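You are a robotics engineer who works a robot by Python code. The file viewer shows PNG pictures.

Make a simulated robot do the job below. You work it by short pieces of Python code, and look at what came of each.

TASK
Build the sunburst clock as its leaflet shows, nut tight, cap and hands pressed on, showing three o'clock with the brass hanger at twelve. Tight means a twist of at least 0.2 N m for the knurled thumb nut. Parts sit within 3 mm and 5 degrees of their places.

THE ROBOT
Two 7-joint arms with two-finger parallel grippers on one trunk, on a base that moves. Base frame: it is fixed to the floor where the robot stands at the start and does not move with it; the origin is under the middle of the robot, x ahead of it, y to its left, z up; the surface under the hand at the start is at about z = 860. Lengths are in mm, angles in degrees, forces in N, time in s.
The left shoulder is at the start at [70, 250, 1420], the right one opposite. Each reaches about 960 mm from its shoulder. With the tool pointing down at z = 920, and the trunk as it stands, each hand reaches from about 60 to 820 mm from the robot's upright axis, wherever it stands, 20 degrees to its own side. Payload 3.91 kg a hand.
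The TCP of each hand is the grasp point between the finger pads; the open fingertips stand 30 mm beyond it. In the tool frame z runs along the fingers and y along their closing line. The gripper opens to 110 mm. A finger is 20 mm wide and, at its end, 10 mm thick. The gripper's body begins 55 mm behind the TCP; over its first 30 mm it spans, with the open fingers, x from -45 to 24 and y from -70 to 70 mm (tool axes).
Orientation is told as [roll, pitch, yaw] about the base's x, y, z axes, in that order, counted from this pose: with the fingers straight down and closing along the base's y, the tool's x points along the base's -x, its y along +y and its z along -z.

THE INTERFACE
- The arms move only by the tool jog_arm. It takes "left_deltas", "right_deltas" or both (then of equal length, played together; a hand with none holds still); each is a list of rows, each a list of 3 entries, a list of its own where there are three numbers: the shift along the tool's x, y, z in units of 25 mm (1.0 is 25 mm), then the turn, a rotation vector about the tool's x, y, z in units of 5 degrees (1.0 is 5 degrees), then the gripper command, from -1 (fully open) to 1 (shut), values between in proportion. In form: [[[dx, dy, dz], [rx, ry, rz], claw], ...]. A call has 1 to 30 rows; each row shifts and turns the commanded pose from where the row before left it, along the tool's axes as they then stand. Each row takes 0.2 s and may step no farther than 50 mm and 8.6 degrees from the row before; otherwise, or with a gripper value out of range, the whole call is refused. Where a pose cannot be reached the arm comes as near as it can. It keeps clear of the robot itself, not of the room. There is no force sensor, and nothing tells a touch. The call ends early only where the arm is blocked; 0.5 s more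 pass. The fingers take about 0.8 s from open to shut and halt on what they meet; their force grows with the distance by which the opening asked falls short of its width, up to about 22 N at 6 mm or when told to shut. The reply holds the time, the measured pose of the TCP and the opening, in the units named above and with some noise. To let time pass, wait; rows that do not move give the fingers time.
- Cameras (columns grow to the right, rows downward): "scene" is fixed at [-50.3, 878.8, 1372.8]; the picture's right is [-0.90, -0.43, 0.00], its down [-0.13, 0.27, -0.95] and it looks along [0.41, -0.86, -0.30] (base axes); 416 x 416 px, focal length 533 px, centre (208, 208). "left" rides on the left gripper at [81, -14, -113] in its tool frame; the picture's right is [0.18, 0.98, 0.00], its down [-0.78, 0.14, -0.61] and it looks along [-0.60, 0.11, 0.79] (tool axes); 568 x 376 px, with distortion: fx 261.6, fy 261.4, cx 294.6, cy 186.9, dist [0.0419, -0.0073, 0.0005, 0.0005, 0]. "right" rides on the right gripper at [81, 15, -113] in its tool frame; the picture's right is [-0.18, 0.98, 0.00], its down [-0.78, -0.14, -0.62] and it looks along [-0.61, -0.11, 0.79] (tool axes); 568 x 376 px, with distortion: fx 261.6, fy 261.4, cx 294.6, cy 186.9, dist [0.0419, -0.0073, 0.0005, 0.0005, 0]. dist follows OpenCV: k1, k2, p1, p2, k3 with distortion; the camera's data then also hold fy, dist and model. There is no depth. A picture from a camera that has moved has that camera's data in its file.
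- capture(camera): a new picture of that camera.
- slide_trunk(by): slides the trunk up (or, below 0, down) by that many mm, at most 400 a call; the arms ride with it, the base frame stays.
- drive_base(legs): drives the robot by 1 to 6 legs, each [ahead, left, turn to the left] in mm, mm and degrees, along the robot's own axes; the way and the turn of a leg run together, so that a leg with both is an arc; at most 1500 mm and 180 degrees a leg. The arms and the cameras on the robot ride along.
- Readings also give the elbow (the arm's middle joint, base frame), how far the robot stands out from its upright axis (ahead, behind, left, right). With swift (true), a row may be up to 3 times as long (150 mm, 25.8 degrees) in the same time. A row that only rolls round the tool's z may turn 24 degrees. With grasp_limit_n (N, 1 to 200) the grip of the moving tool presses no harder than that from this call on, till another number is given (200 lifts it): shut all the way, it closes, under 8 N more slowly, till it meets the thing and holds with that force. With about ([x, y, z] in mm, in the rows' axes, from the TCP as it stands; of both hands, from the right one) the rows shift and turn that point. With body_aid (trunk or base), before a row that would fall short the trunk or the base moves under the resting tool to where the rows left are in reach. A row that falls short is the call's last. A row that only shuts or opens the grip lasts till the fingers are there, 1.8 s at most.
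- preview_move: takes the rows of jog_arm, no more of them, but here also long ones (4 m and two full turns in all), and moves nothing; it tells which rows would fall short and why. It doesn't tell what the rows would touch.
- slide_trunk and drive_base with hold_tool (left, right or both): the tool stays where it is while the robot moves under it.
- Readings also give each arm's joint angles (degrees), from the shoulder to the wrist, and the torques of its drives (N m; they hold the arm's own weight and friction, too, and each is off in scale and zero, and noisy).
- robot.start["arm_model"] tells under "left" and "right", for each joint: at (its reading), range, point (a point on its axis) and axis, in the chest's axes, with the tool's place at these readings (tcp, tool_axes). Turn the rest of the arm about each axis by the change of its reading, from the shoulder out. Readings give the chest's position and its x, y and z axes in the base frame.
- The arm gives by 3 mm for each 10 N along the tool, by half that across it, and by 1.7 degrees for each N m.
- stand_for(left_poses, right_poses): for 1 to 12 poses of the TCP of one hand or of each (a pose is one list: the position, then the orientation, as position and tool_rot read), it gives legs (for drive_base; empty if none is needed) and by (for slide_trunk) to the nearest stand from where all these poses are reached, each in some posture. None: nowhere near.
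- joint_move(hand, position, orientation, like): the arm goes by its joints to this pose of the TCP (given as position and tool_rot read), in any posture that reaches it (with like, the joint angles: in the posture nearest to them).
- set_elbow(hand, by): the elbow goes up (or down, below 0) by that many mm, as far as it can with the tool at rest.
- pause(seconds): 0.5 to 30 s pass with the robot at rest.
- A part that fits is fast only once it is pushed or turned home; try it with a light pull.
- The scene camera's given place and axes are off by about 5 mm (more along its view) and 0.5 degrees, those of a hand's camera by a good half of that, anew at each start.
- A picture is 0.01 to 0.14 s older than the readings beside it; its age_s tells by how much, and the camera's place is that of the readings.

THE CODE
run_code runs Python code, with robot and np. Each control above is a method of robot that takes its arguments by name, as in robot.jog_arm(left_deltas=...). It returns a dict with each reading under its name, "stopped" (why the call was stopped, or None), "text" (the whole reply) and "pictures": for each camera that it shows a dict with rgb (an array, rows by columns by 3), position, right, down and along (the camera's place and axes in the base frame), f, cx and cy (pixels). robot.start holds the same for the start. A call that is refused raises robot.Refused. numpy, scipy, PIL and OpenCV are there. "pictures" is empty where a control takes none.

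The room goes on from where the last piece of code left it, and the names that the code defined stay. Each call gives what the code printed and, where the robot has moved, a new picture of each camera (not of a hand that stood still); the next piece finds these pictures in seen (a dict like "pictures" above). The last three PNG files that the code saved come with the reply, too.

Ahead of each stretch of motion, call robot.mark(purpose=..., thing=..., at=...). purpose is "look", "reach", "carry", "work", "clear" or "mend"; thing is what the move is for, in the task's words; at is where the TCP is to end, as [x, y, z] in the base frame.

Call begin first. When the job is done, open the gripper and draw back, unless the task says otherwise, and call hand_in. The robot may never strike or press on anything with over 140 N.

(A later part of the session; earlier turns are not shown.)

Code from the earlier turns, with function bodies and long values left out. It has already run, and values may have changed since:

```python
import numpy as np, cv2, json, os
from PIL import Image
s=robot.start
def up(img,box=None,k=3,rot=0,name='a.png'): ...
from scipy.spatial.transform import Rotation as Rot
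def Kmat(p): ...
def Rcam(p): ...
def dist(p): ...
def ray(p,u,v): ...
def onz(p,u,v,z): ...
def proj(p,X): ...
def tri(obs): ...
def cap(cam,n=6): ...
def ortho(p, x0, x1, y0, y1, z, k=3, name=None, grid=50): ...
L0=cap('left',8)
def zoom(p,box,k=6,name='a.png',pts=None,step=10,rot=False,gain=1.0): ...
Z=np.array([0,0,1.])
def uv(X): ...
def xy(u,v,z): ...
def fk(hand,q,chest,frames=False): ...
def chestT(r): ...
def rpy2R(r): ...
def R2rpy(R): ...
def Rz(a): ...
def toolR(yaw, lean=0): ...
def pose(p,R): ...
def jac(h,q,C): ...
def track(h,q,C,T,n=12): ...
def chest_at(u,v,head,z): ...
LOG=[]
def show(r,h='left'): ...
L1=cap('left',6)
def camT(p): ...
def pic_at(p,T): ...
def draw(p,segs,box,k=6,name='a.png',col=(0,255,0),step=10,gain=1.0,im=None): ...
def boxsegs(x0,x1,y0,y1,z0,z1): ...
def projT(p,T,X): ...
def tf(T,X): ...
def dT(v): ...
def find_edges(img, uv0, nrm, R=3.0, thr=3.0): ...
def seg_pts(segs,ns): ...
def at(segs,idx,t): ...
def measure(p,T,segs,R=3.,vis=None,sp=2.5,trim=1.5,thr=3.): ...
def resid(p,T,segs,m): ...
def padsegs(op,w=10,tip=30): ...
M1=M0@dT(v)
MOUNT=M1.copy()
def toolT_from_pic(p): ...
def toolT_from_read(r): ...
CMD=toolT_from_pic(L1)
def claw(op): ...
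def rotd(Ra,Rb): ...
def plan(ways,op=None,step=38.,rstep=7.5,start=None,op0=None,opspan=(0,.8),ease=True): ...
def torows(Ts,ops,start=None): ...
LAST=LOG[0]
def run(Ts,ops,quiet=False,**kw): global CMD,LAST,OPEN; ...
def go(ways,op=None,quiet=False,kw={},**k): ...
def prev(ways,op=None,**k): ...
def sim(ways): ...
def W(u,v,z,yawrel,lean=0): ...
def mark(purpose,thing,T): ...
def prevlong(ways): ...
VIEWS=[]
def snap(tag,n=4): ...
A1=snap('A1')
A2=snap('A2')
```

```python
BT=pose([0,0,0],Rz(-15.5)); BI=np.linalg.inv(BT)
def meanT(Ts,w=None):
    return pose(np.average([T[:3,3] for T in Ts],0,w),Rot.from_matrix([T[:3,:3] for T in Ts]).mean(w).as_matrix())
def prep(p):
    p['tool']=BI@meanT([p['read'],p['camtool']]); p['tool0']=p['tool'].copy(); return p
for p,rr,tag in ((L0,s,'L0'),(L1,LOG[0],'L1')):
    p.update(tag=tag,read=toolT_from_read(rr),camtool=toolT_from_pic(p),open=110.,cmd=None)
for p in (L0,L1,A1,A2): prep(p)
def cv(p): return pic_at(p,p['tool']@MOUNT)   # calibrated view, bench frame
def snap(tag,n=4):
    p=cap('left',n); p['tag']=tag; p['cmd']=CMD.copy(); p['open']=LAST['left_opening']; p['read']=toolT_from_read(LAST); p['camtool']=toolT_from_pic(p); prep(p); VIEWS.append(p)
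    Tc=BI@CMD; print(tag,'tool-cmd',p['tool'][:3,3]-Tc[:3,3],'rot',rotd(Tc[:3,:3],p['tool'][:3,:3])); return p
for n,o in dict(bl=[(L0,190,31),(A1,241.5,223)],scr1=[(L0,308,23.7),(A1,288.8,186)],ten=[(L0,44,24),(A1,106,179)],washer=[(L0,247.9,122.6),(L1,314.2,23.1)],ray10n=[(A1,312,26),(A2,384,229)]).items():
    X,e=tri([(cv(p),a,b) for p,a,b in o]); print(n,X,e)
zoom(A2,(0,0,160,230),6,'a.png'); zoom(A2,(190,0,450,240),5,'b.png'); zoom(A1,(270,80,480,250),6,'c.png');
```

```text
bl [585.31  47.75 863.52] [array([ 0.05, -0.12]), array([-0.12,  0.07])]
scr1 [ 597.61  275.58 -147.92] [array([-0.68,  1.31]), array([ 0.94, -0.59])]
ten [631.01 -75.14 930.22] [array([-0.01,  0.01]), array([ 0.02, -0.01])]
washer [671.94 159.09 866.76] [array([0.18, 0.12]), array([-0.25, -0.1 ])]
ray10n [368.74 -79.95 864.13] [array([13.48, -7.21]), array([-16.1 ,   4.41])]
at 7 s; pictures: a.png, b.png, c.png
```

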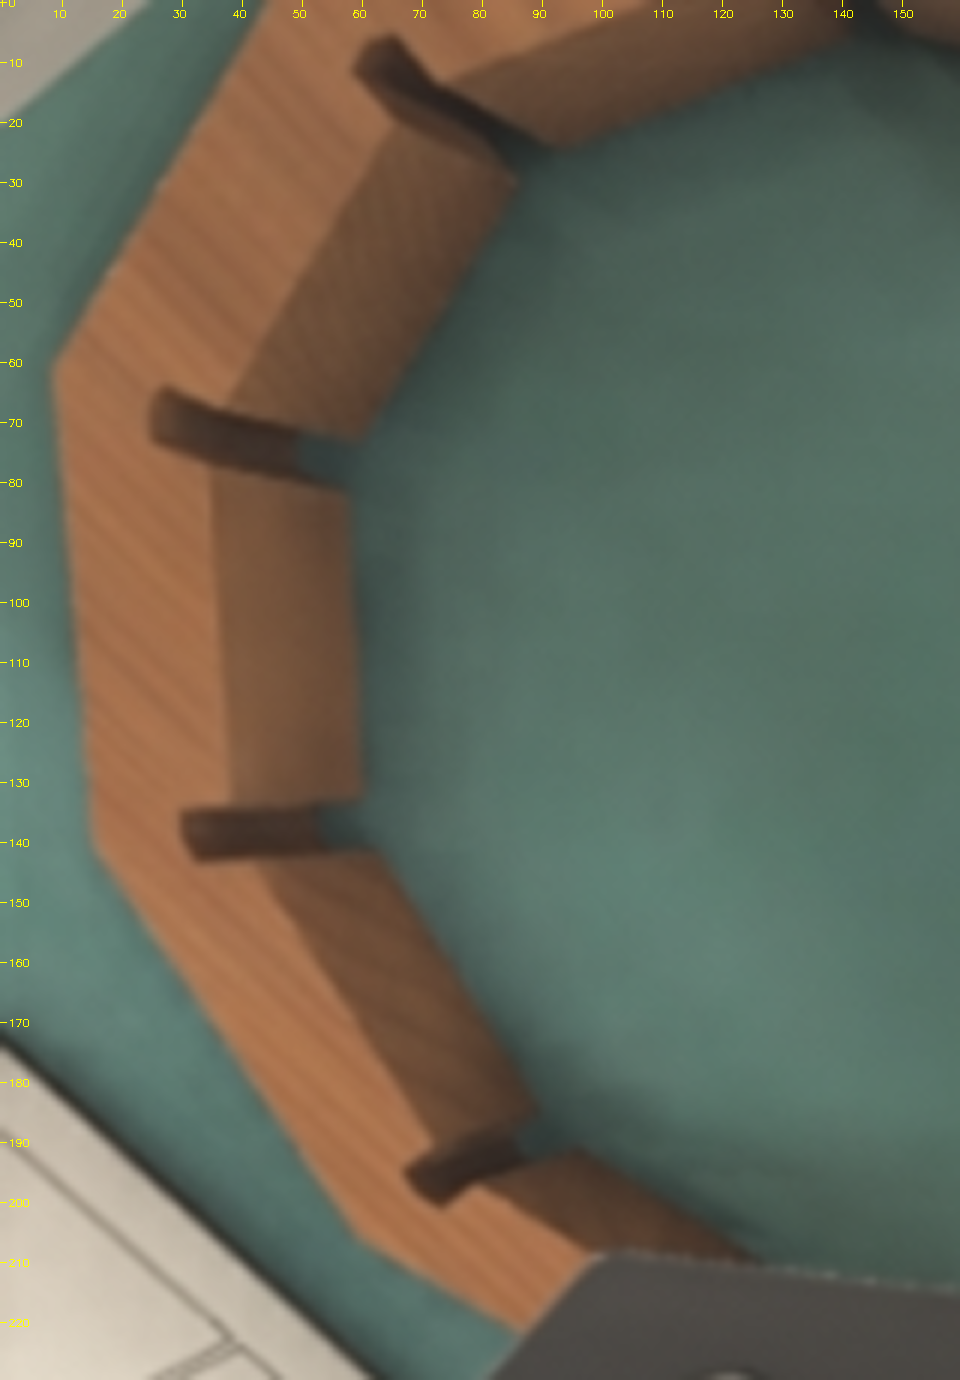

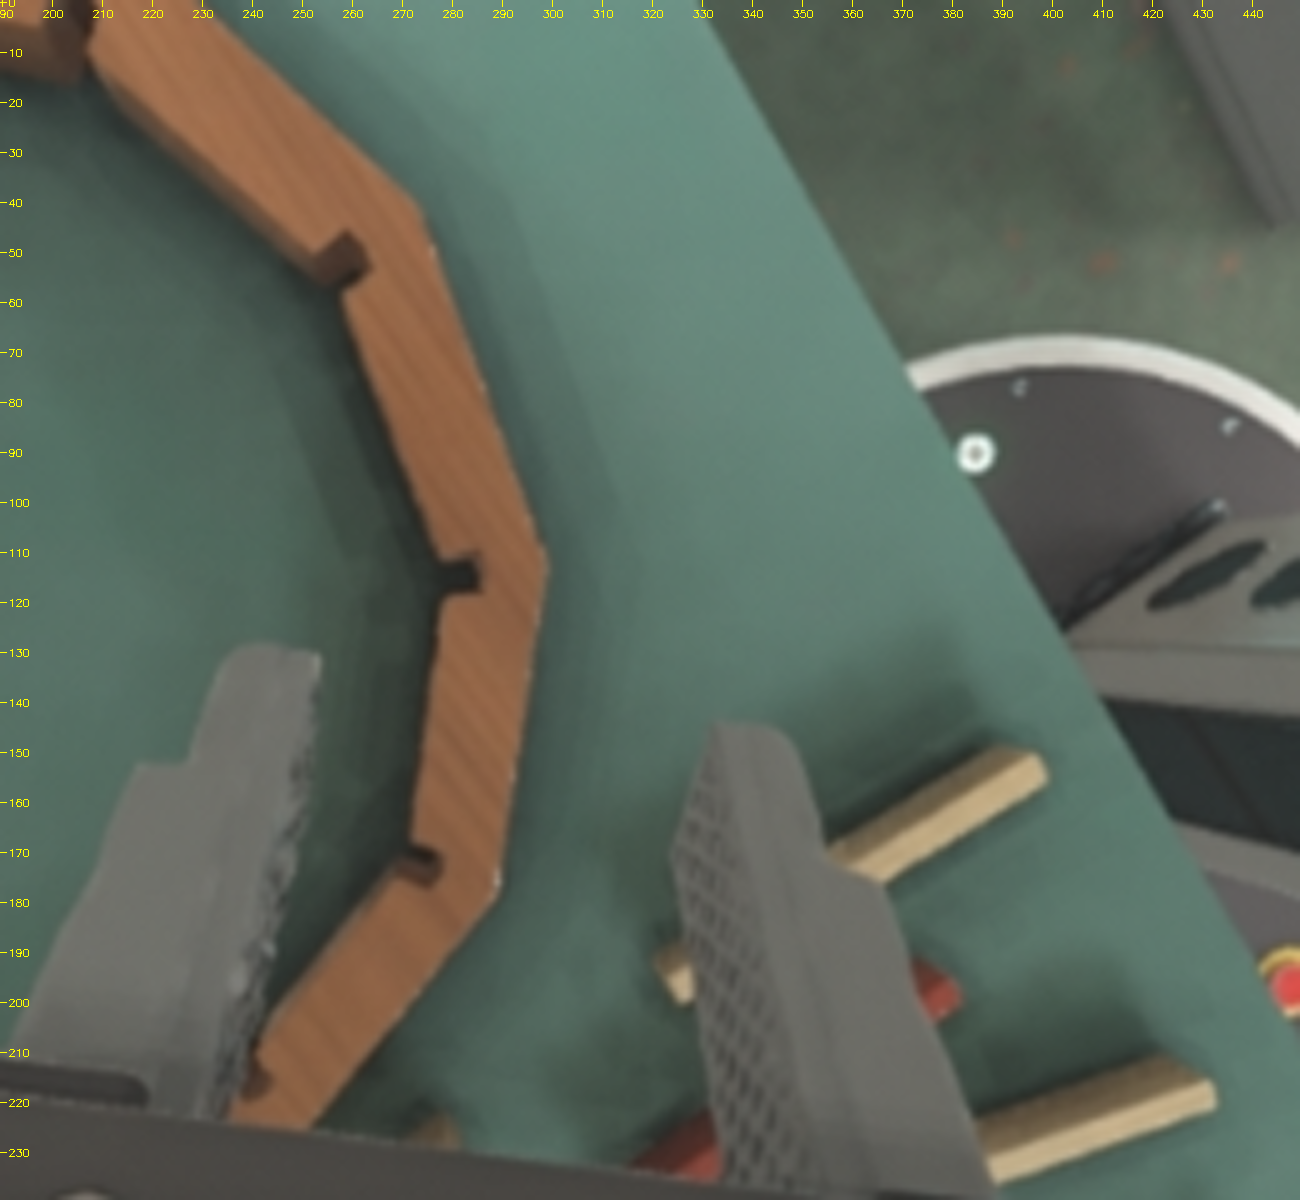

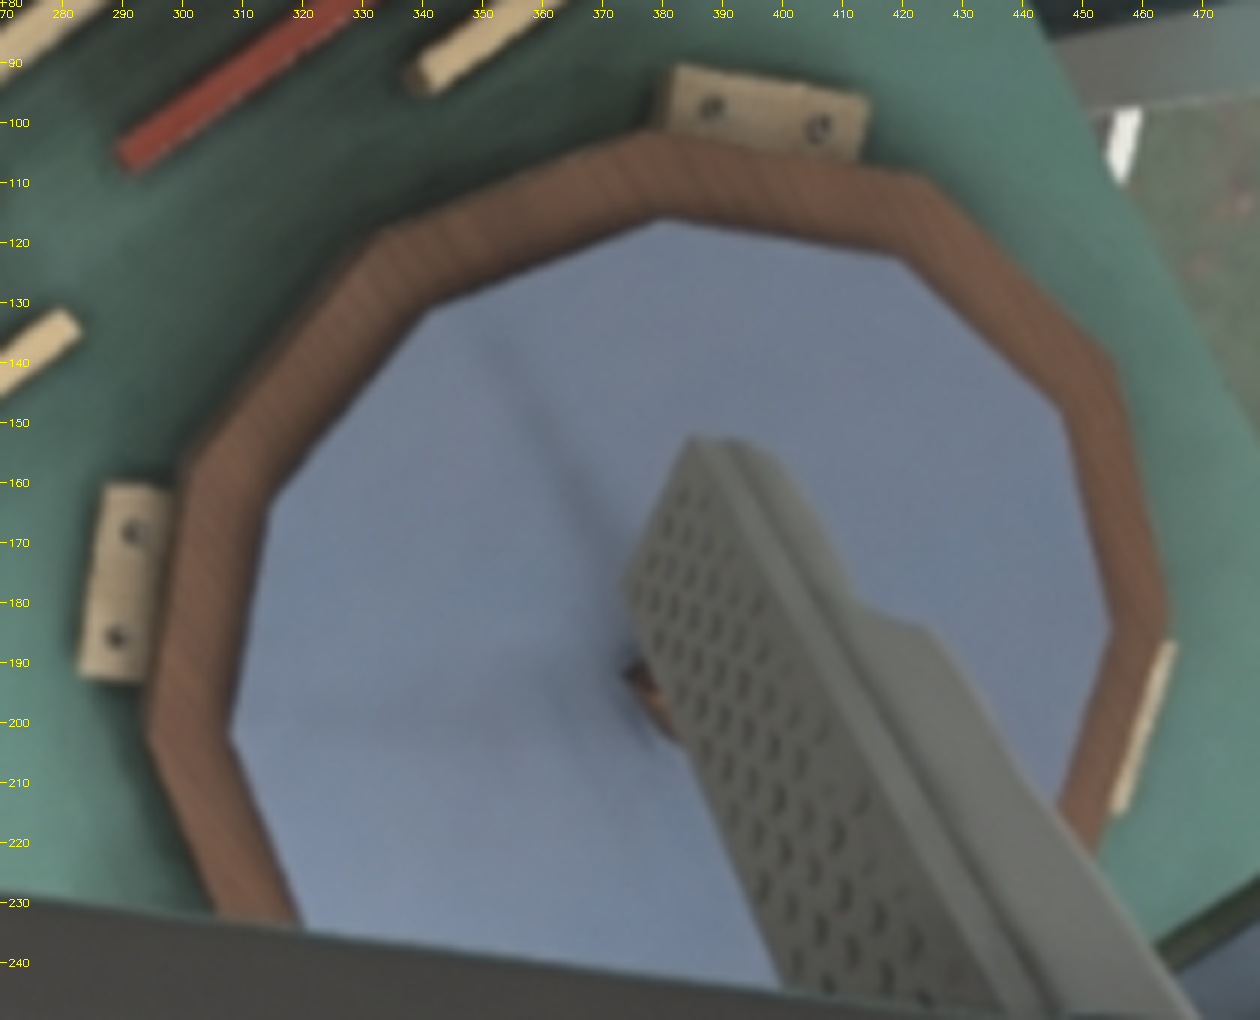

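```python
class Track(dict):
    used=None
    def __getitem__(s,k):
        if s.used is not None: s.used.add(k)
        return dict.__getitem__(s,k)
PV=Track(); PRI={}
def defp(k,v,sig,force=False):
    if force or k not in PV: PV[k]=float(v); PRI[k]=(float(v),sig)
def pol(r,a,z=0): a=np.radians(a); return np.array([r*np.cos(a),r*np.sin(a),z])
def prism(poly,z0,z1,T=None):
    poly=np.asarray(poly,float)[:,:2]; c=poly.mean(0); N=[];D=[]
    for a,b in zip(poly,np.roll(poly,-1,0)):
        n=np.array([b[1]-a[1],a[0]-b[0],0.]); n/=np.linalg.norm(n)
        if n[:2]@(a-c)<0: n=-n
        N.append(n); D.append(n[:2]@a)
    N+=[[0,0,1],[0,0,-1]]; D+=[max(z0,z1),-min(z0,z1)]; N=np.array(N,float); D=np.array(D)
    if T is not None: N=N@T[:3,:3].T; D=D+N@T[:3,3]
    return N,D
def boxs(x0,x1,y0,y1,z0,z1,T=None): return prism([[x0,y0],[x1,y0],[x1,y1],[x0,y1]],z0,z1,T)
def hidden(o,X,solids,eps=.12):
    h=np.zeros(len(X),bool); d=X-o
    for N,D in solids:
        den=d@N.T; num=(D-eps-N@o)[None]
        with np.errstate(divide='ignore',invalid='ignore'): t=num/den
        t0=np.max(np.where(den<0,t,0),1); t1=np.min(np.where(den>0,t,1),1)
        h|=(np.maximum(t0,0)<np.minimum(t1,1))
    return h
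def gripsol(op,T,m=1.2):
    h=op/2; S=[boxs(-45,22+m,-72,72,-100,-57+m,T)]
    for g in (-1,1): S+=[boxs(-10-m,10+m,g*(h-m*.6),g*(h+10+m),-60,30+m,T),boxs(-10-m,10+m,g*(h-m*.6),g*(h+17+m),-60,8,T),boxs(-15,17,g*(h-3),g*(h+22),-70,-44,T)]
    return S
for i,(n,sg) in enumerate(zip('xyzabc',[3,3,3,.35,.35,.35])): defp('m'+n,0,sg)
def mountT(): return M1@dT(np.array([PV['m'+n] for n in 'xyzabc']))
def addview(p,sp=.65,sr=.08):
    for n in 'xyz': defp(p['tag']+'.'+n,0,sp)
    for n in 'abc': defp(p['tag']+'.'+n,0,sr)
def vtool(p): return p['tool0']@dT(np.array([PV[p['tag']+'.'+n] for n in 'xyzabc']))
def vcam(p): return vtool(p)@mountT()
def cv(p): return pic_at(p,vcam(p))
def objT(n,z=None):
    return pose([PV[n+'.u'],PV[n+'.v'],z],Rz(PV[n+'.yaw']))
# ---- shapes in their own frames (z=0 at the underside)
for k,v,sg in [('zt',862,5),('ring.ao',100,5),('ring.ai',86,5),('ring.h',22,5),('ring.sw',6,2),('ring.rs',95,5),('ray.L',75,3),('ray.t',5,1.5),('ray.h',18,3),('dial.ab',100,5),('dial.ad',85,5),('dial.hb',18,4),('dial.hd',3,2),('padw',9.65,.3)]: defp(k,v,sg)
c15=np.cos(np.radians(15)); t15=np.tan(np.radians(15))
def ring_shape():
    ao,ai,h,w,rs=[PV['ring.'+k] for k in('ao','ai','h','sw','rs')]; S=[];So=[]; ri=ai/c15-w/2*t15
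    for k in range(12):
        R=Rz(30*k); R2=Rz(30*k+30); o0=pol(ao/c15,30*k); o1=pol(ao/c15,30*k+30); i0=R@[ri,w/2,0]; i1=R2@[ri,-w/2,0]; H=Z*h
        e0=R@[rs,w/2,h]; e1=R@[rs,-w/2,h]; j0=R@[ri,-w/2,0]
        S+=[(o0+H,o1+H),(i0+H,i1+H),(o0,o1),(i0,i1),(i0+H,e0),(j0+H,e1),(e0,e1),(i0,i0+H),(j0,j0+H)]
        So+=[[i0,i1,R2@[rs,-w/2,0],R@[rs,w/2,0]],[R@[rs,0,0],R@[rs,w/2,0],R2@[rs,-w/2,0],R2@[rs,0,0],o1,o0]]
    So=[x for k,x in enumerate(So) if k%2==0]+[[pol(rs,30*k),pol(rs,30*k+30),pol(ao/c15,30*k+30),pol(ao/c15,30*k)] for k in range(12)]
    return np.array(S),[(x,0,h) for x in So]
def ngon(a,n=12,ph=0): return [pol(a/np.cos(np.pi/n),ph+360*k/n) for k in range(n)]
def loop(P,z): return [(a+Z*z,b+Z*z) for a,b in zip(P,P[1:]+P[:1])]
def dial_shape():
    ab,ad,hb,hd=[PV['dial.'+k] for k in('ab','ad','hb','hd')]
    return np.array(loop(ngon(ab),hb)+loop(ngon(ad),hb+hd)+loop(ngon(ab),0)),[(ngon(ab),0,hb),(ngon(ad),hb,hb+hd)]
def ray_shape():
    L,t,h=PV['ray.L']/2,PV['ray.t']/2,PV['ray.h']; P=[np.array(x,float) for x in[(L,t,0),(-L,t,0),(-L,-t,0),(L,-t,0)]]
    return np.array(loop(P,h)+loop(P,0)+[(a,a+Z*h) for a in P]),[(P,0,h)]
class Obj:
    def __init__(s,name,shape,place,w=1.): s.name,s.shape,s.place,s.w=name,shape,place,w
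    def segs(s,p): return tf(s.place(p),s.shape()[0])
    def solids(s,p): T=s.place(p); return [prism(P,a,b,T) for P,a,b in s.shape()[1]]
def onTable(name,shape,u,v,yaw,dz=lambda:0.,w=1.):
    defp(name+'.u',u,10);defp(name+'.v',v,10);defp(name+'.yaw',yaw,10)
    return Obj(name,shape,lambda p:objT(name,PV['zt']+dz()),w)
PADS=Obj('pads',None,None); PADS.segs=lambda p:tf(vtool(p),padsegs(p['open'],PV['padw'])); PADS.solids=lambda p:[]
def meas_block(p,o,objs,R,extra=()):
    T=vcam(p); sol=[x for q in objs for x in q.solids(p)]+list(extra)
    if o is PADS: sol=[]
    else: sol+=gripsol(p['open'],vtool(p))
    return measure(p,T,o.segs(p),R,vis=lambda X,u:~hidden(T[:3,3],X,sol),thr=4.)
def solve(scenes,Rs=(3,2,1.5),free=None,verbose=True,sig=.35,it=3):
    """scenes: list of (view,[objects]); free: test on a parameter's name"""
    for R in Rs:
        B=[]
        for p,objs in scenes:
            for o in objs:
                if o.w==0: continue
                m=meas_block(p,o,objs,R)
                if len(m['idx'])<2: continue
                PV.used=set(); resid(p,vcam(p),o.segs(p),m); names=[n for n in PV.used if free is None or free(n)]; PV.used=None
                cnt=np.bincount(m['idx'])[m['idx']]
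                m['w']=o.w*np.clip(m['g']/15,.25,1)/np.sqrt(np.maximum(cnt/3,1))/sig
                B.append((p,o,m,names))
        names=sorted({n for b in B for n in b[3]}); ix={n:i for i,n in enumerate(names)}
        for _ in range(it):
            H=np.diag([1/PRI[n][1]**2 for n in names]); g=np.array([(PV[n]-PRI[n][0])/PRI[n][1]**2 for n in names])
            for p,o,m,nn in B:
                if not nn: continue
                r0=resid(p,vcam(p),o.segs(p),m); J=np.zeros((len(r0),len(nn)))
                for j,n in enumerate(nn):
                    PV[n]+=.01; J[:,j]=(resid(p,vcam(p),o.segs(p),m)-r0)/.01; PV[n]-=.01
                w=m['w']**2/(1+(r0/(R*.3))**2); ii=[ix[n] for n in nn]
                H[np.ix_(ii,ii)]+=J.T@(J*w[:,None]); g[ii]+=J.T@(w*r0)
            d=-np.linalg.solve(H,g)
            for n in names: PV[n]+=d[ix[n]]
    global SD,BLK; C=np.linalg.inv(H); SD={n:np.sqrt(C[ix[n],ix[n]]) for n in names}; BLK=B
    if verbose:
        print('  '.join('%s/%s n%d r%.2f'%(p['tag'],o.name,len(m['idx']),1.48*np.median(abs(resid(p,vcam(p),o.segs(p),m)))) for p,o,m,_ in B))
def pp(*pre): print('  '.join('%s=%.2f(%.2f)'%(n,PV[n],SD.get(n,0)) for n in PV if any(n.startswith(x) for x in pre)))
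def overlay(p,objs,box,k=4,name='a.png',gain=1.,step=10):
    im=zoom(p,box,k,None,step=step,gain=gain); T=vcam(p); x0,y0=max(0,int(box[0])),max(0,int(box[1]))
    sol=[x for q in objs for x in q.solids(p)]
    for o in objs:
        sg=o.segs(p); ns=np.maximum(2,(np.linalg.norm(sg[:,0]-sg[:,1],axis=1)*k/5).astype(int)); idx,t=seg_pts(sg,ns); X=at(sg,idx,t)
        X=X[((X-T[:3,3])@T[:3,2])>20]
        if o is not PADS: X=X[~hidden(T[:3,3],X,sol+gripsol(p['open'],vtool(p),0))]
        for a in ((projT(p,T,X)-[x0,y0]+.5)*k-.5):
            if 0<=a[0]<im.shape[1]-1 and 0<=a[1]<im.shape[0]-1: im[int(a[1]+.5),int(a[0]+.5)]=(0,255,0); im[int(a[1]+.5),int(a[0]+.5)-1]=(0,255,0)
    if name: Image.fromarray(im).save(name)
    return im
for p in (L0,L1,A1,A2): addview(p)
def circfit(X):
    X=np.array(X)[:,:2]; c=np.linalg.lstsq(np.c_[2*X,np.ones(len(X))],(X**2).sum(1),rcond=None)[0]; d=X-c[:2]
    return c[:2],np.linalg.norm(d,axis=1),(np.degrees(np.arctan2(d[:,1],d[:,0]))+15)%30-15
print(circfit([onz(cv(A2),a,b,884) for a,b in [(8.5,61),(15,140.5),(60,206),(289,178),(299,112),(273,40)]]))
print(circfit([onz(cv(A1),a,b,883) for a,b in [(308,202),(315,163),(341,131.5),(380,116),(420,122.5),(446,148),(454.5,184)]]))
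RAYPX=[((281,133),(230,171.5)),((266.5,110),(216.5,151)),((206,57),(157,102.5)),((264,62),(212,104)),((242,3),(186,47.5)),((308.5,58),(254,99.5)),((345,66),(291,106)),((397.5,50.5),(340,93.5))]
for a,b in RAYPX:
    a=onz(cv(A1),*a,880);b=onz(cv(A1),*b,880); print((a+b)/2,np.linalg.norm(a-b).round(1),np.degrees(np.arctan2(*(b-a)[1::-1])).round(1))
print(onz(cv(A1),312,24,880),onz(cv(A1),275,22,880),onz(cv(A2),397.5,153,880),onz(cv(A2),325,197,880),onz(cv(A2),432,218,880),onz(cv(A2),381,198,880))
```

```text
(array([ 448.8 , -262.31]), array([102.42, 102.76, 102.57, 102.53, 102.56, 102.69]), array([0.35, 0.35, 0.47, 0.63, 0.53, 0.52]))
(array([422.75, 114.39]), array([89.42, 89.33, 89.28, 89.25, 89.69, 89.14, 89.37]), array([ 0.34, -0.32,  0.16, -0.  , -0.69,  0.05, -0.17]))
[514.64 -12.98 880.  ] 72.5 0.3
[512.27 -40.78 880.  ] 71.5 2.1
[ 529.57 -115.81  880.  ] 69.3 4.0
[484.66 -80.83 880.  ] 70.1 0.9
[ 470.26 -135.36  880.  ] 70.3 -0.6
[445.01 -58.09 880.  ] 71.6 -0.5
[416.96 -29.38 880.  ] 70.8 -0.8
[364.21  -8.81 880.  ] 73.7 -0.3
[388.32 -81.32 880.  ] [ 418.24 -103.98  880.  ] [ 310.67 -136.05  880.  ] [ 381.68 -141.13  880.  ] [314.8  -66.38 880.  ] [ 342.52 -110.6   880.  ]
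at 7 s; pictures: none, as the robot has not moved
```

```python
PV['ring.ao']=99;PV['ring.ai']=86.5;PV['dial.ad']=86.2;PV['dial.ab']=100;PV['ray.L']=71
RING=onTable('ring0',ring_shape,448.8,-262.3,.5); DIAL=onTable('dial',dial_shape,422.75,114.4,0)
rinit=[(514.6,-13,.3),(512.3,-40.8,2.1),(529.6,-115.8,4),(484.7,-80.8,.9),(470.3,-135.4,-.6),(445,-58.1,-.5),(417,-29.4,-.8),(364.2,-8.8,-.3),(380,-107,5),(351.5,-74,-11.5),(346,-138.6,-4)]
RAYS=[onTable('r%d'%(i+1),ray_shape,*x) for i,x in enumerate(rinit)]
SC=[(L0,[DIAL,PADS]),(L1,[PADS]),(A1,[DIAL,RING,PADS]+RAYS),(A2,[RING,PADS]+RAYS)]
solve(SC,(4,3,2,1.5)); pp('m','zt','ring','dial','ray','padw','A'); pp('r1','r2','r3','r4','r5','r6','r7','r8','r9')
overlay(A2,[RING]+RAYS,(0,0,450,245),3.2,'a.png',step=20); overlay(A1,[DIAL,RING]+RAYS,(100,0,480,245),3.8,'b.png',step=20);
```

```text
L0/dial n48 r0.19  L0/pads n120 r0.21  L1/pads n120 r0.19  A1/dial n278 r0.18  A1/ring0 n29 r0.34  A1/pads n119 r0.41  A1/r1 n74 r0.22  A1/r2 n76 r0.26  A1/r3 n84 r0.22  A1/r4 n68 r0.28  A1/r5 n83 r0.15  A1/r6 n81 r0.44  A1/r7 n81 r0.18  A1/r8 n83 r0.26  A1/r9 n38 r0.19  A1/r10 n55 r0.86  A2/ring0 n626 r0.22  A2/pads n105 r0.69  A2/r5 n3 r0.49  A2/r9 n7 r0.70  A2/r10 n41 r0.81  A2/r11 n44 r0.14
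mx=0.06(0.23)  my=0.31(0.23)  mz=-0.05(0.12)  ma=0.11(0.08)  mb=-0.03(0.08)  mc=-0.03(0.05)  zt=863.45(1.08)  ring.ao=99.69(0.42)  ring.ai=84.75(0.36)  ring.h=19.84(0.17)  ring.sw=6.43(0.08)  ring.rs=93.24(0.40)  ray.L=73.73(0.29)  ray.t=5.96(0.09)  ray.h=14.41(0.33)  dial.ab=102.63(0.50)  dial.ad=86.85(0.42)  dial.hb=12.56(1.90)  dial.hd=5.18(0.37)  padw=9.63(0.05)  A1.x=-0.19(0.52)  A1.y=-0.95(0.47)  A1.z=-0.07(0.55)  A1.a=0.05(0.07)  A1.b=0.00(0.07)  A1.c=-0.09(0.07)  A2.x=0.22(0.58)  A2.y=0.78(0.52)  A2.z=0.04(0.58)  A2.a=0.02(0.07)  A2.b=-0.00(0.07)  A2.c=0.08(0.07)  ring0.u=448.57(0.56)  ring0.v=-262.45(0.74)  ring0.yaw=0.34(0.10)  dial.u=423.00(0.61)  dial.v=114.41(0.70)  dial.yaw=0.02(0.24)
r1.u=515.47(0.59)  r1.v=-13.48(0.60)  r1.yaw=0.25(0.41)  r2.u=513.13(0.60)  r2.v=-42.11(0.55)  r2.yaw=1.91(0.41)  r3.u=530.96(0.62)  r3.v=-115.57(0.53)  r3.yaw=4.57(0.33)  r4.u=486.15(0.57)  r4.v=-80.92(0.52)  r4.yaw=0.02(0.37)  r5.u=470.73(0.55)  r5.v=-135.97(0.53)  r5.yaw=0.07(0.31)  r6.u=445.02(0.53)  r6.v=-58.94(0.53)  r6.yaw=0.27(0.38)  r7.u=416.60(0.56)  r7.v=-30.23(0.56)  r7.yaw=-1.10(0.33)  r8.u=363.15(0.62)  r8.v=-9.90(0.61)  r8.yaw=-1.04(0.35)  r9.u=381.48(0.60)  r9.v=-106.38(0.59)  r9.yaw=0.84(0.76)  r10.u=349.38(0.61)  r10.v=-73.02(0.55)  r10.yaw=-12.06(0.38)  r11.u=345.60(0.60)  r11.v=-137.39(0.54)  r11.yaw=-3.94(0.43)
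at 7 s; pictures: a.png, b.png
```

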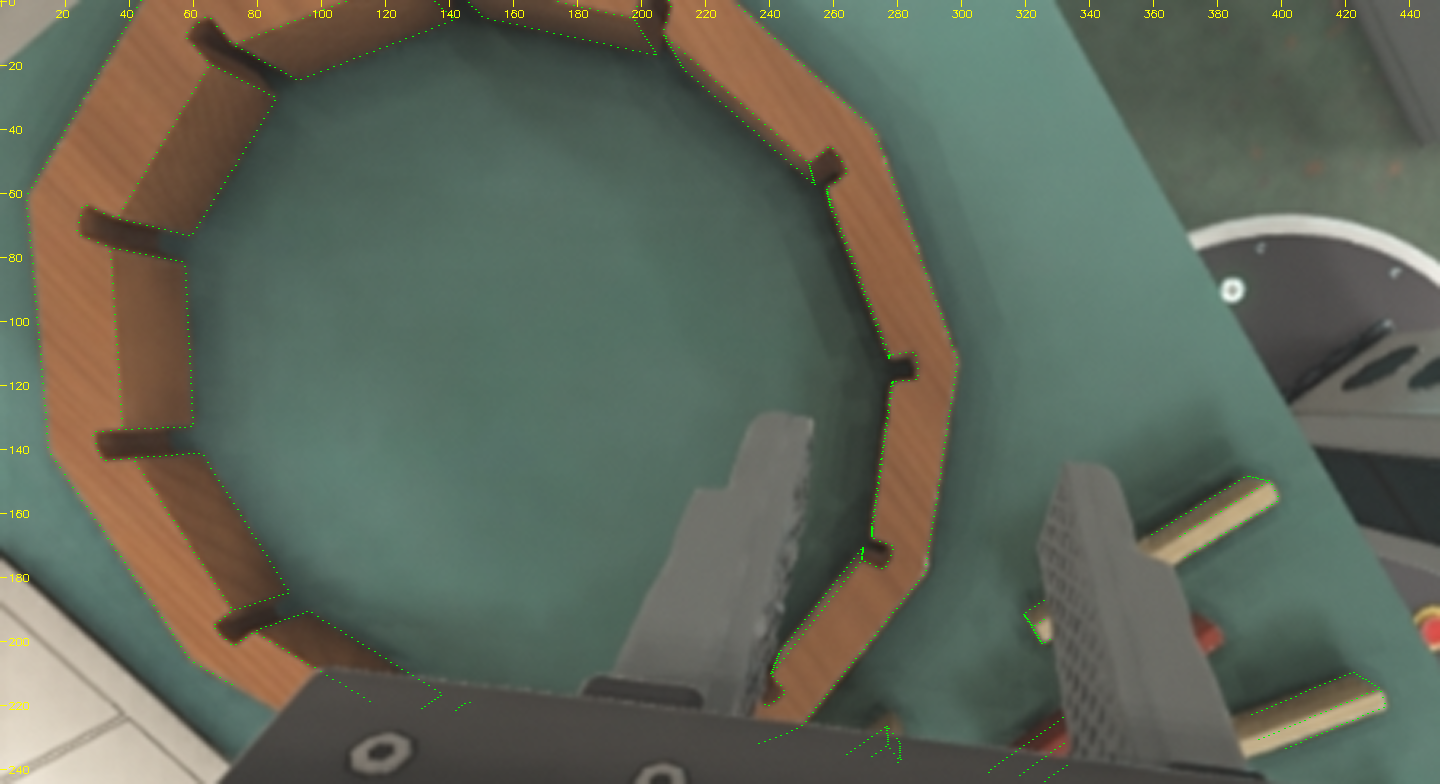

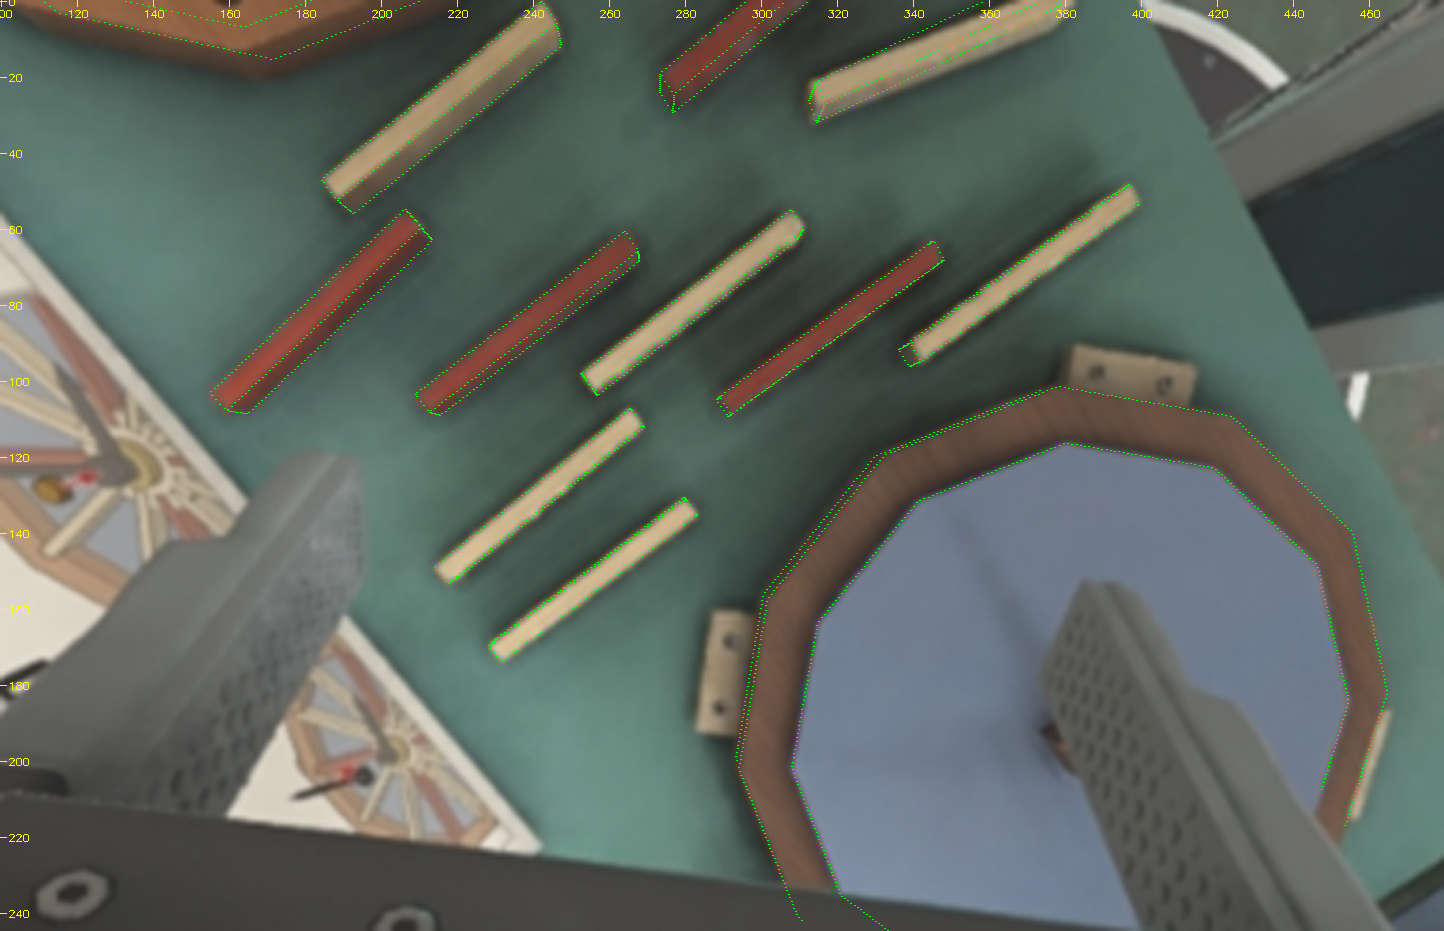

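```python
def rescale(names,dims,cam,k):
    for n in names:
        PV[n+'.u']=cam[0]+(PV[n+'.u']-cam[0])*k; PV[n+'.v']=cam[1]+(PV[n+'.v']-cam[1])*k
    for d in dims: PV[d]*=k
c2=vcam(A2)[:3,3]; c1=vcam(A1)[:3,3]; z1=857
k2=(c2[2]-z1)/(c2[2]-PV['zt']); k1=(c1[2]-z1)/(c1[2]-PV['zt'])
rescale(['ring0','r11','r10'],['ring.ao','ring.ai','ring.h','ring.sw','ring.rs'],c2,k2)
rescale(['r%d'%i for i in range(1,10)],['ray.L'],c1,k1); PV['dial.hb']+=PV['zt']-z1; PV['zt']=z1; PV['ray.h']=16
for k in PV:
    if k[:3] in('A1.','A2.'): PV[k]=0
solve(SC,(4,3,2,1.5)); pp('m','zt','ring','dial','ray','padw','A'); pp('r1','r2','r3','r4','r5','r6','r7','r8','r9')
overlay(A2,[RING]+RAYS,(200,100,450,245),5,'a.png',step=20); overlay(A1,[DIAL,RING]+RAYS,(100,0,480,245),3.8,'b.png',step=20);overlay(L0,[DIAL],(200,0,360,60),8,'c.png',step=20);
```

```text
L0/dial n48 r0.18  L0/pads n120 r0.23  L1/pads n120 r0.19  A1/dial n271 r0.14  A1/ring0 n63 r0.25  A1/pads n119 r0.40  A1/r1 n74 r0.23  A1/r2 n75 r0.27  A1/r3 n84 r0.19  A1/r4 n68 r0.26  A1/r5 n83 r0.12  A1/r6 n81 r0.48  A1/r7 n81 r0.20  A1/r8 n85 r0.28  A1/r9 n39 r0.23  A1/r10 n57 r0.78  A2/ring0 n626 r0.20  A2/pads n105 r0.70  A2/r5 n11 r0.29  A2/r9 n15 r0.50  A2/r10 n42 r0.41  A2/r11 n44 r0.09
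mx=0.31(0.22)  my=0.36(0.23)  mz=-0.07(0.12)  ma=0.13(0.08)  mb=-0.11(0.08)  mc=-0.01(0.05)  zt=857.71(1.03)  ring.ao=102.33(0.40)  ring.ai=86.95(0.34)  ring.h=20.24(0.17)  ring.sw=6.59(0.08)  ring.rs=95.69(0.38)  ray.L=75.09(0.28)  ray.t=6.02(0.09)  ray.h=15.13(0.30)  dial.ab=102.11(0.46)  dial.ad=86.34(0.38)  dial.hb=20.10(1.57)  dial.hd=5.34(0.37)  padw=9.63(0.05)  A1.x=-0.00(0.50)  A1.y=-0.25(0.46)  A1.z=-0.26(0.53)  A1.a=-0.02(0.07)  A1.b=0.00(0.07)  A1.c=0.00(0.07)  A2.x=-0.15(0.57)  A2.y=0.17(0.50)  A2.z=0.05(0.56)  A2.a=0.08(0.07)  A2.b=-0.02(0.07)  A2.c=0.03(0.07)  ring0.u=451.21(0.54)  ring0.v=-263.93(0.73)  ring0.yaw=0.36(0.09)  dial.u=423.22(0.57)  dial.v=114.10(0.68)  dial.yaw=-0.06(0.24)
r1.u=515.59(0.59)  r1.v=-12.97(0.55)  r1.yaw=0.11(0.41)  r2.u=513.13(0.60)  r2.v=-42.12(0.51)  r2.yaw=1.76(0.41)  r3.u=531.05(0.60)  r3.v=-116.98(0.50)  r3.yaw=4.46(0.33)  r4.u=485.56(0.56)  r4.v=-81.56(0.48)  r4.yaw=-0.09(0.37)  r5.u=469.69(0.53)  r5.v=-137.58(0.50)  r5.yaw=-0.11(0.28)  r6.u=443.77(0.53)  r6.v=-59.07(0.50)  r6.yaw=0.13(0.38)  r7.u=414.95(0.55)  r7.v=-29.76(0.52)  r7.yaw=-1.25(0.33)  r8.u=360.61(0.61)  r8.v=-8.95(0.56)  r8.yaw=-1.20(0.30)  r9.u=378.93(0.59)  r9.v=-107.21(0.56)  r9.yaw=0.82(0.71)  r10.u=348.77(0.61)  r10.v=-71.21(0.53)  r10.yaw=-14.20(0.54)  r11.u=345.63(0.59)  r11.v=-135.99(0.53)  r11.yaw=-3.84(0.42)
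at 7 s; pictures: a.png, b.png, c.png
```

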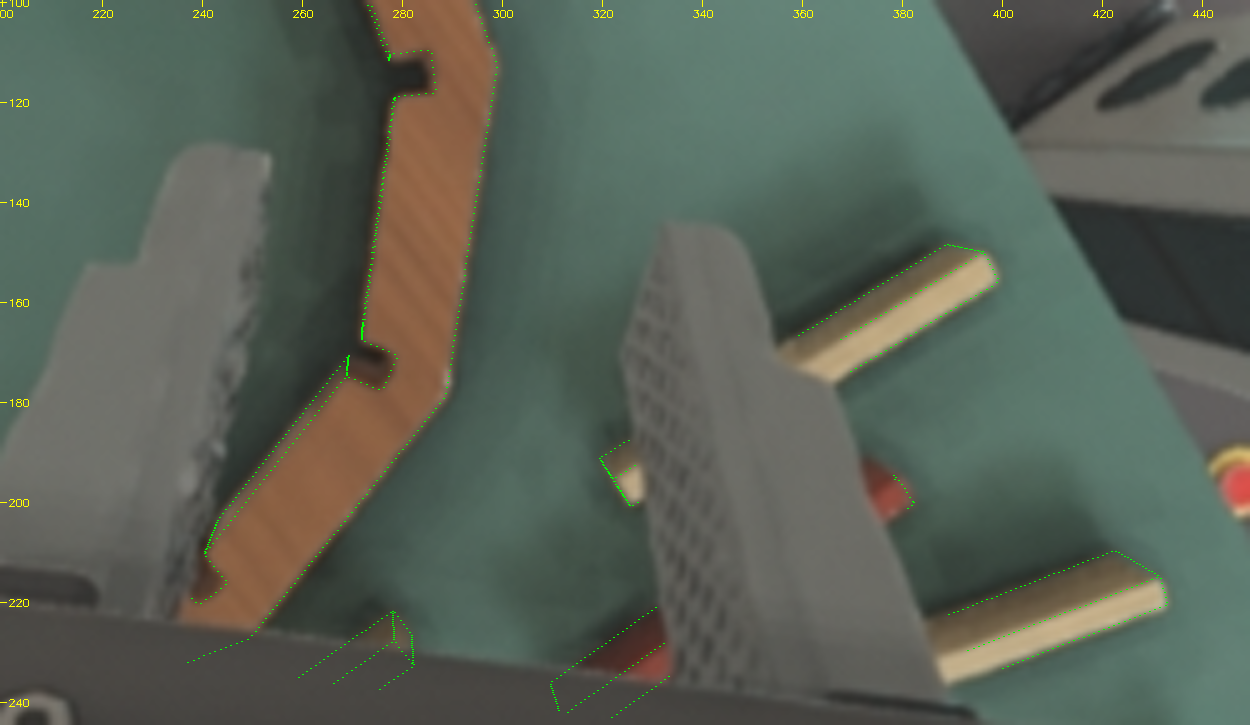

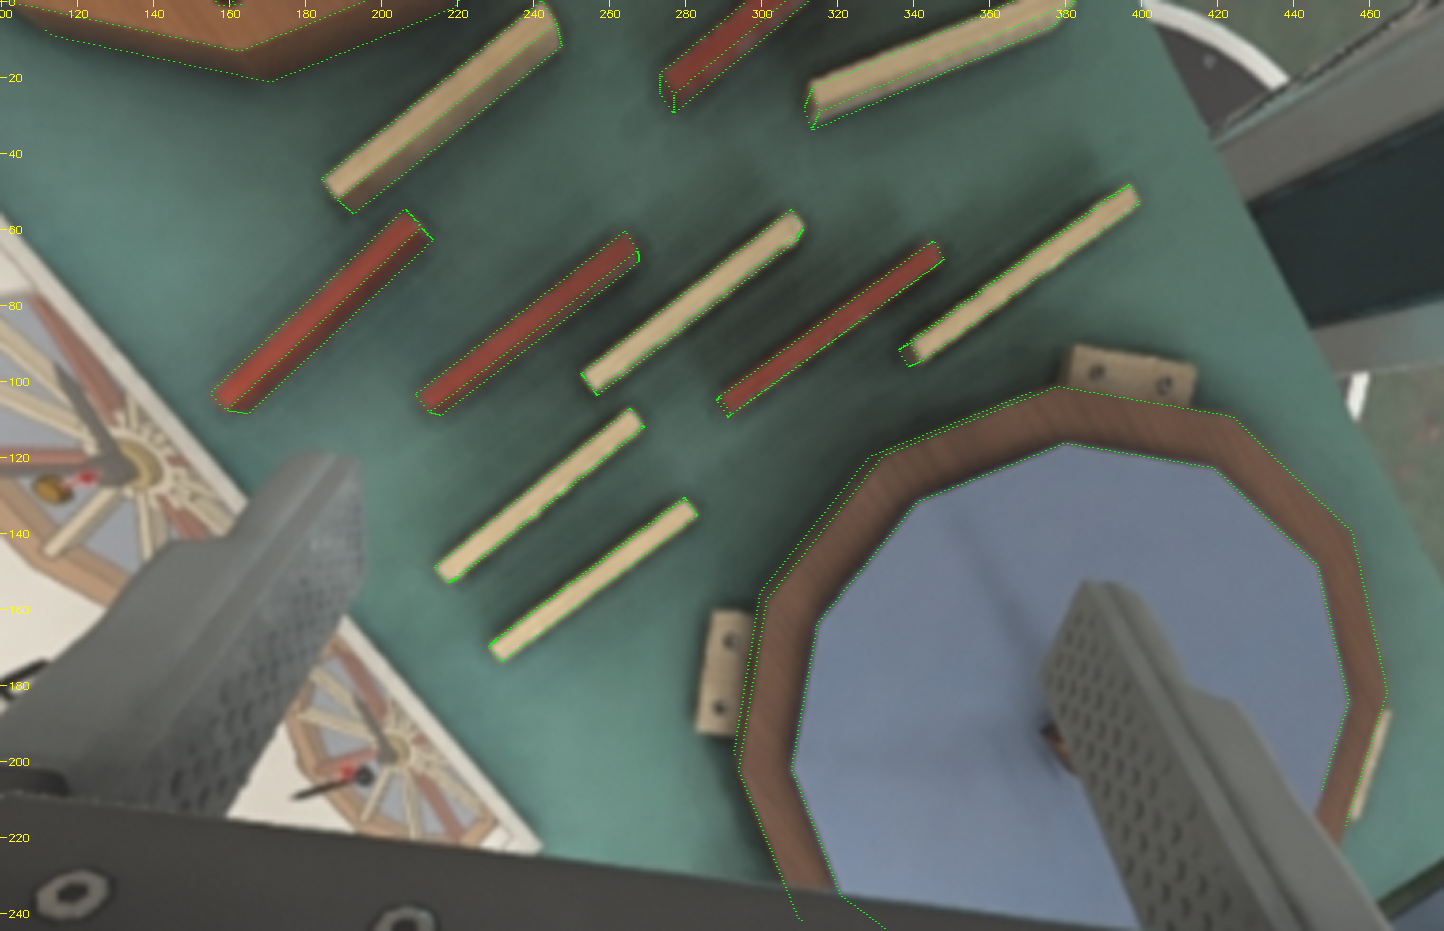

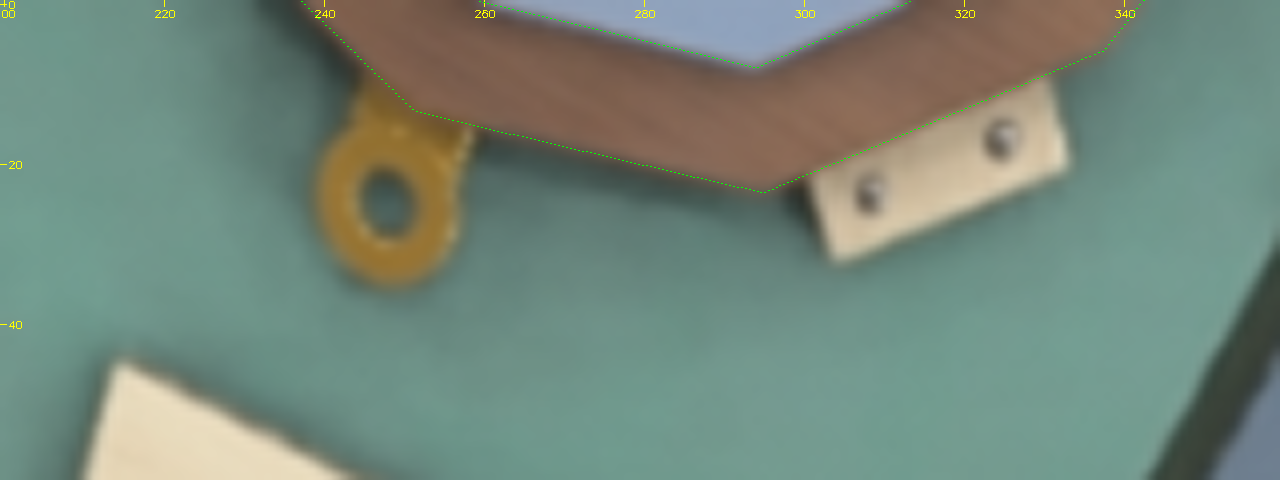

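```python
def WB(T): return BT@T
a=135+PV['ring0.yaw']; c=np.array([PV['ring0.u'],PV['ring0.v'],0])+pol(94.6,a)+pol(9,a-90)
G=W(c[0],c[1],PV['zt']+5.5+31.4,a-90,25); print(uv(G[:3,3]))
prev([G])
mark('reach','ring',G)
go([G],step=22)
A3=snap('A3'); addview(A3)
solve([(A3,[RING])],(4,3,2,1.5),free=lambda n:n.startswith('A3.')); pp('A3')
print('ring in tool',np.linalg.inv(vtool(A3))@RING.place(A3)); print('tool',vtool(A3)[:3,3])
overlay(A3,[RING],(0,0,450,245),3.2,'a.png',step=20);
```

```text
[ 390.23 -191.06  894.61]
4 rows: every row is in reach
t 8.5 cmd uv [ 390.23 -191.06  894.61] rpy [ 0.   25.   29.86] open 45.0
   read-cmd [-1.52  0.71  1.09] cam-cmd [-1.52  0.71  1.09] rot [-0.02 -0.1   0.05]
   q [43.1, -15.7, -100.4, 71.8, -117.0, 62.5, -44.8] tau [14.44, -13.84, 7.44, 8.47, 0.44, -0.18, -0.12] elbow [ 461.  233. 1141.] chest z 1418.8
A3 tool-cmd [-0.96  1.26  0.19] rot [-0.01 -0.09  0.01]
A3/ring0 n277 r0.33
A3.x=0.06(0.08)  A3.y=-0.30(0.06)  A3.z=-0.06(0.15)  A3.a=0.02(0.07)  A3.b=0.03(0.08)  A3.c=-0.09(0.05)
ring in tool [[ -0.64  -0.64   0.42  -7.21]
 [ -0.71   0.71   0.   -95.87]
 [ -0.3   -0.3   -0.91  37.59]
 [  0.     0.     0.     1.  ]]
tool [ 389.46 -190.03  894.87]
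at 9 s; pictures: scene, left, a.png
```

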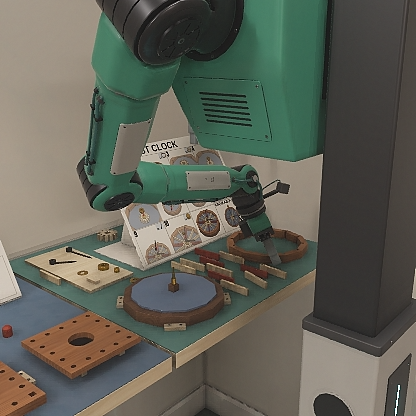

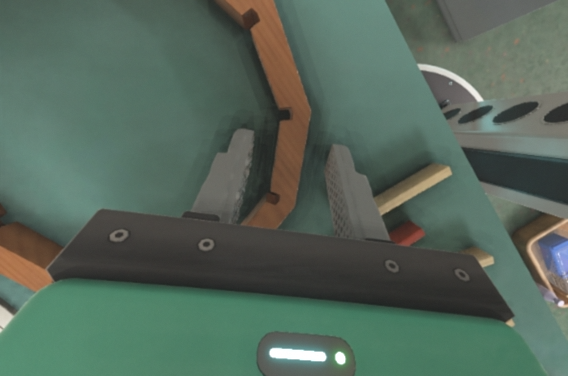

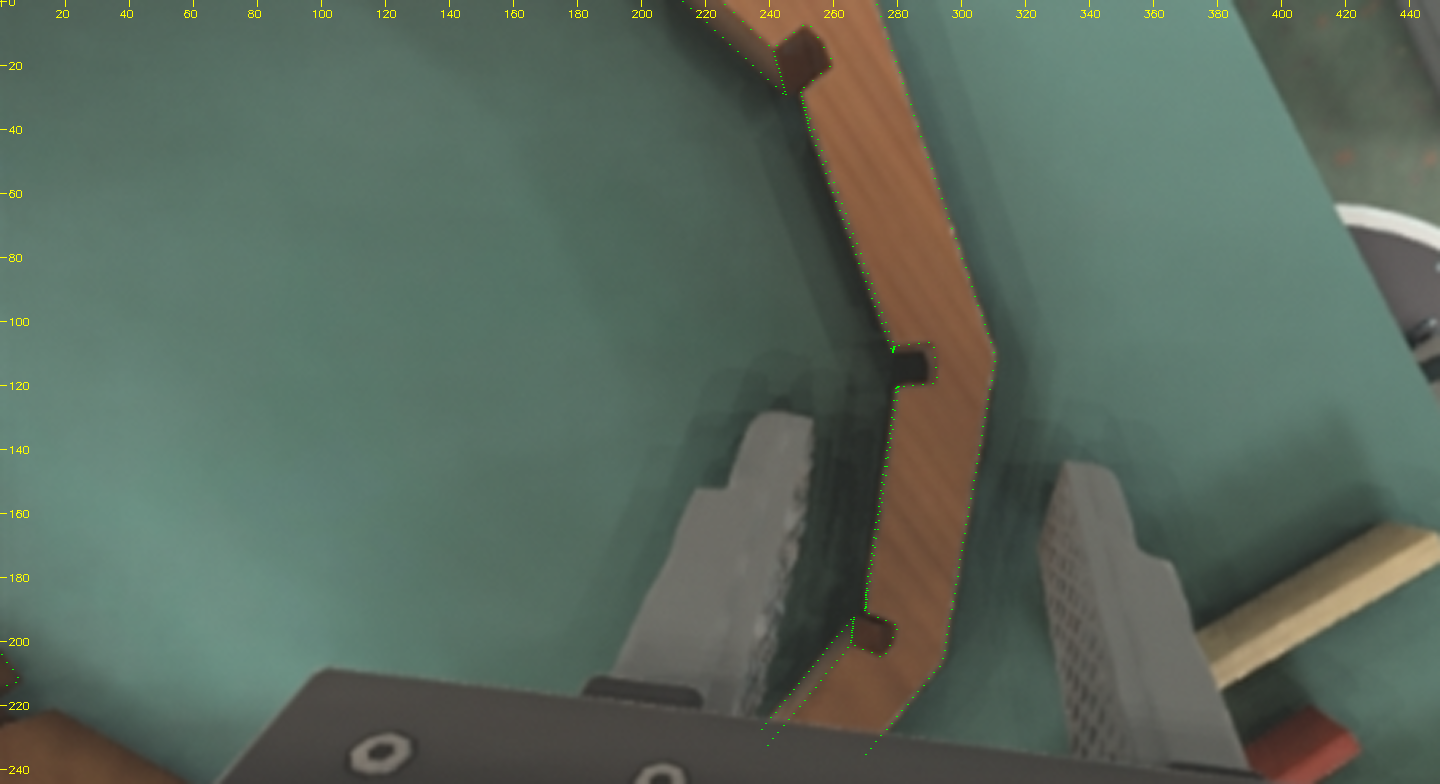

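```python
CMD[:3,3]+=xy(-.7,1.1,.1)
def grip(op,n=1,**kw): return run([CMD.copy()]*n,[op]*n,**kw)
zoom(A3,(230,0,320,215),6,'b.png',gain=1.6)
r=grip(0)
A4=snap('A4'); addview(A4)
for n,v0 in zip('xyzabc',[0]*6): defp('hr.'+n,v0,3)
HR0=np.linalg.inv(vtool(A3))@RING.place(A3); HR0[1,3]=-94.6
def held(name,shape,T0,sig=(3,3,3,3,3,3),w=1.):
    for n,sg in zip('xyzabc',sig): defp(name+'.'+n,0,sg,True)
    o=Obj(name,shape,None,w); o.rel=lambda:T0@dT(np.array([PV[name+'.'+n] for n in 'xyzabc'])); o.place=lambda p:vtool(p)@o.rel(); return o
HRING=held('hr',ring_shape,HR0)
solve([(A4,[HRING])],(4,3,2,1.5),free=lambda n:n.startswith('hr.')); pp('hr.')
overlay(A4,[HRING],(0,0,450,300),3.2,'a.png',step=20);
Dc=np.array([PV['dial.u'],PV['dial.v'],0]); a=135+PV['dial.yaw']; c=Dc+pol(94.6,a)+pol(9,a-90); print(c)
up_=W(392,-185,985,45.3,25); mid=W(385,0,1000,45.2,25); hov=W(c[0],c[1],995,a-90,25)
prev([up_,mid,hov])
```

```text
t 9.3 cmd uv [ 389.53 -189.96  894.71] rpy [ 0.   25.   29.86] open 14.6
   read-cmd [-1.49  0.15 -0.01] cam-cmd [-1.49  0.15 -0.01] rot [-0.08 -0.1  -0.04]
   q [43.1, -15.8, -100.4, 71.6, -116.9, 62.5, -44.8] tau [14.98, -14.86, 7.07, 8.38, 0.34, -0.14, -0.07] elbow [ 458.  232. 1142.] chest z 1418.8
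A4 tool-cmd [-1.03 -1.06  0.22] rot [-0.11 -0.12  0.  ]
A4/hr n161 r0.25
hr.x=-0.16(0.05)  hr.y=0.10(0.11)  hr.z=-0.03(0.17)  hr.a=-0.08(0.38)  hr.b=-0.16(0.11)  hr.c=0.12(0.09)
[362.76 187.42   0.  ]
14 rows: every row is in reach
at 9 s; pictures: scene, left, b.png, a.png
```

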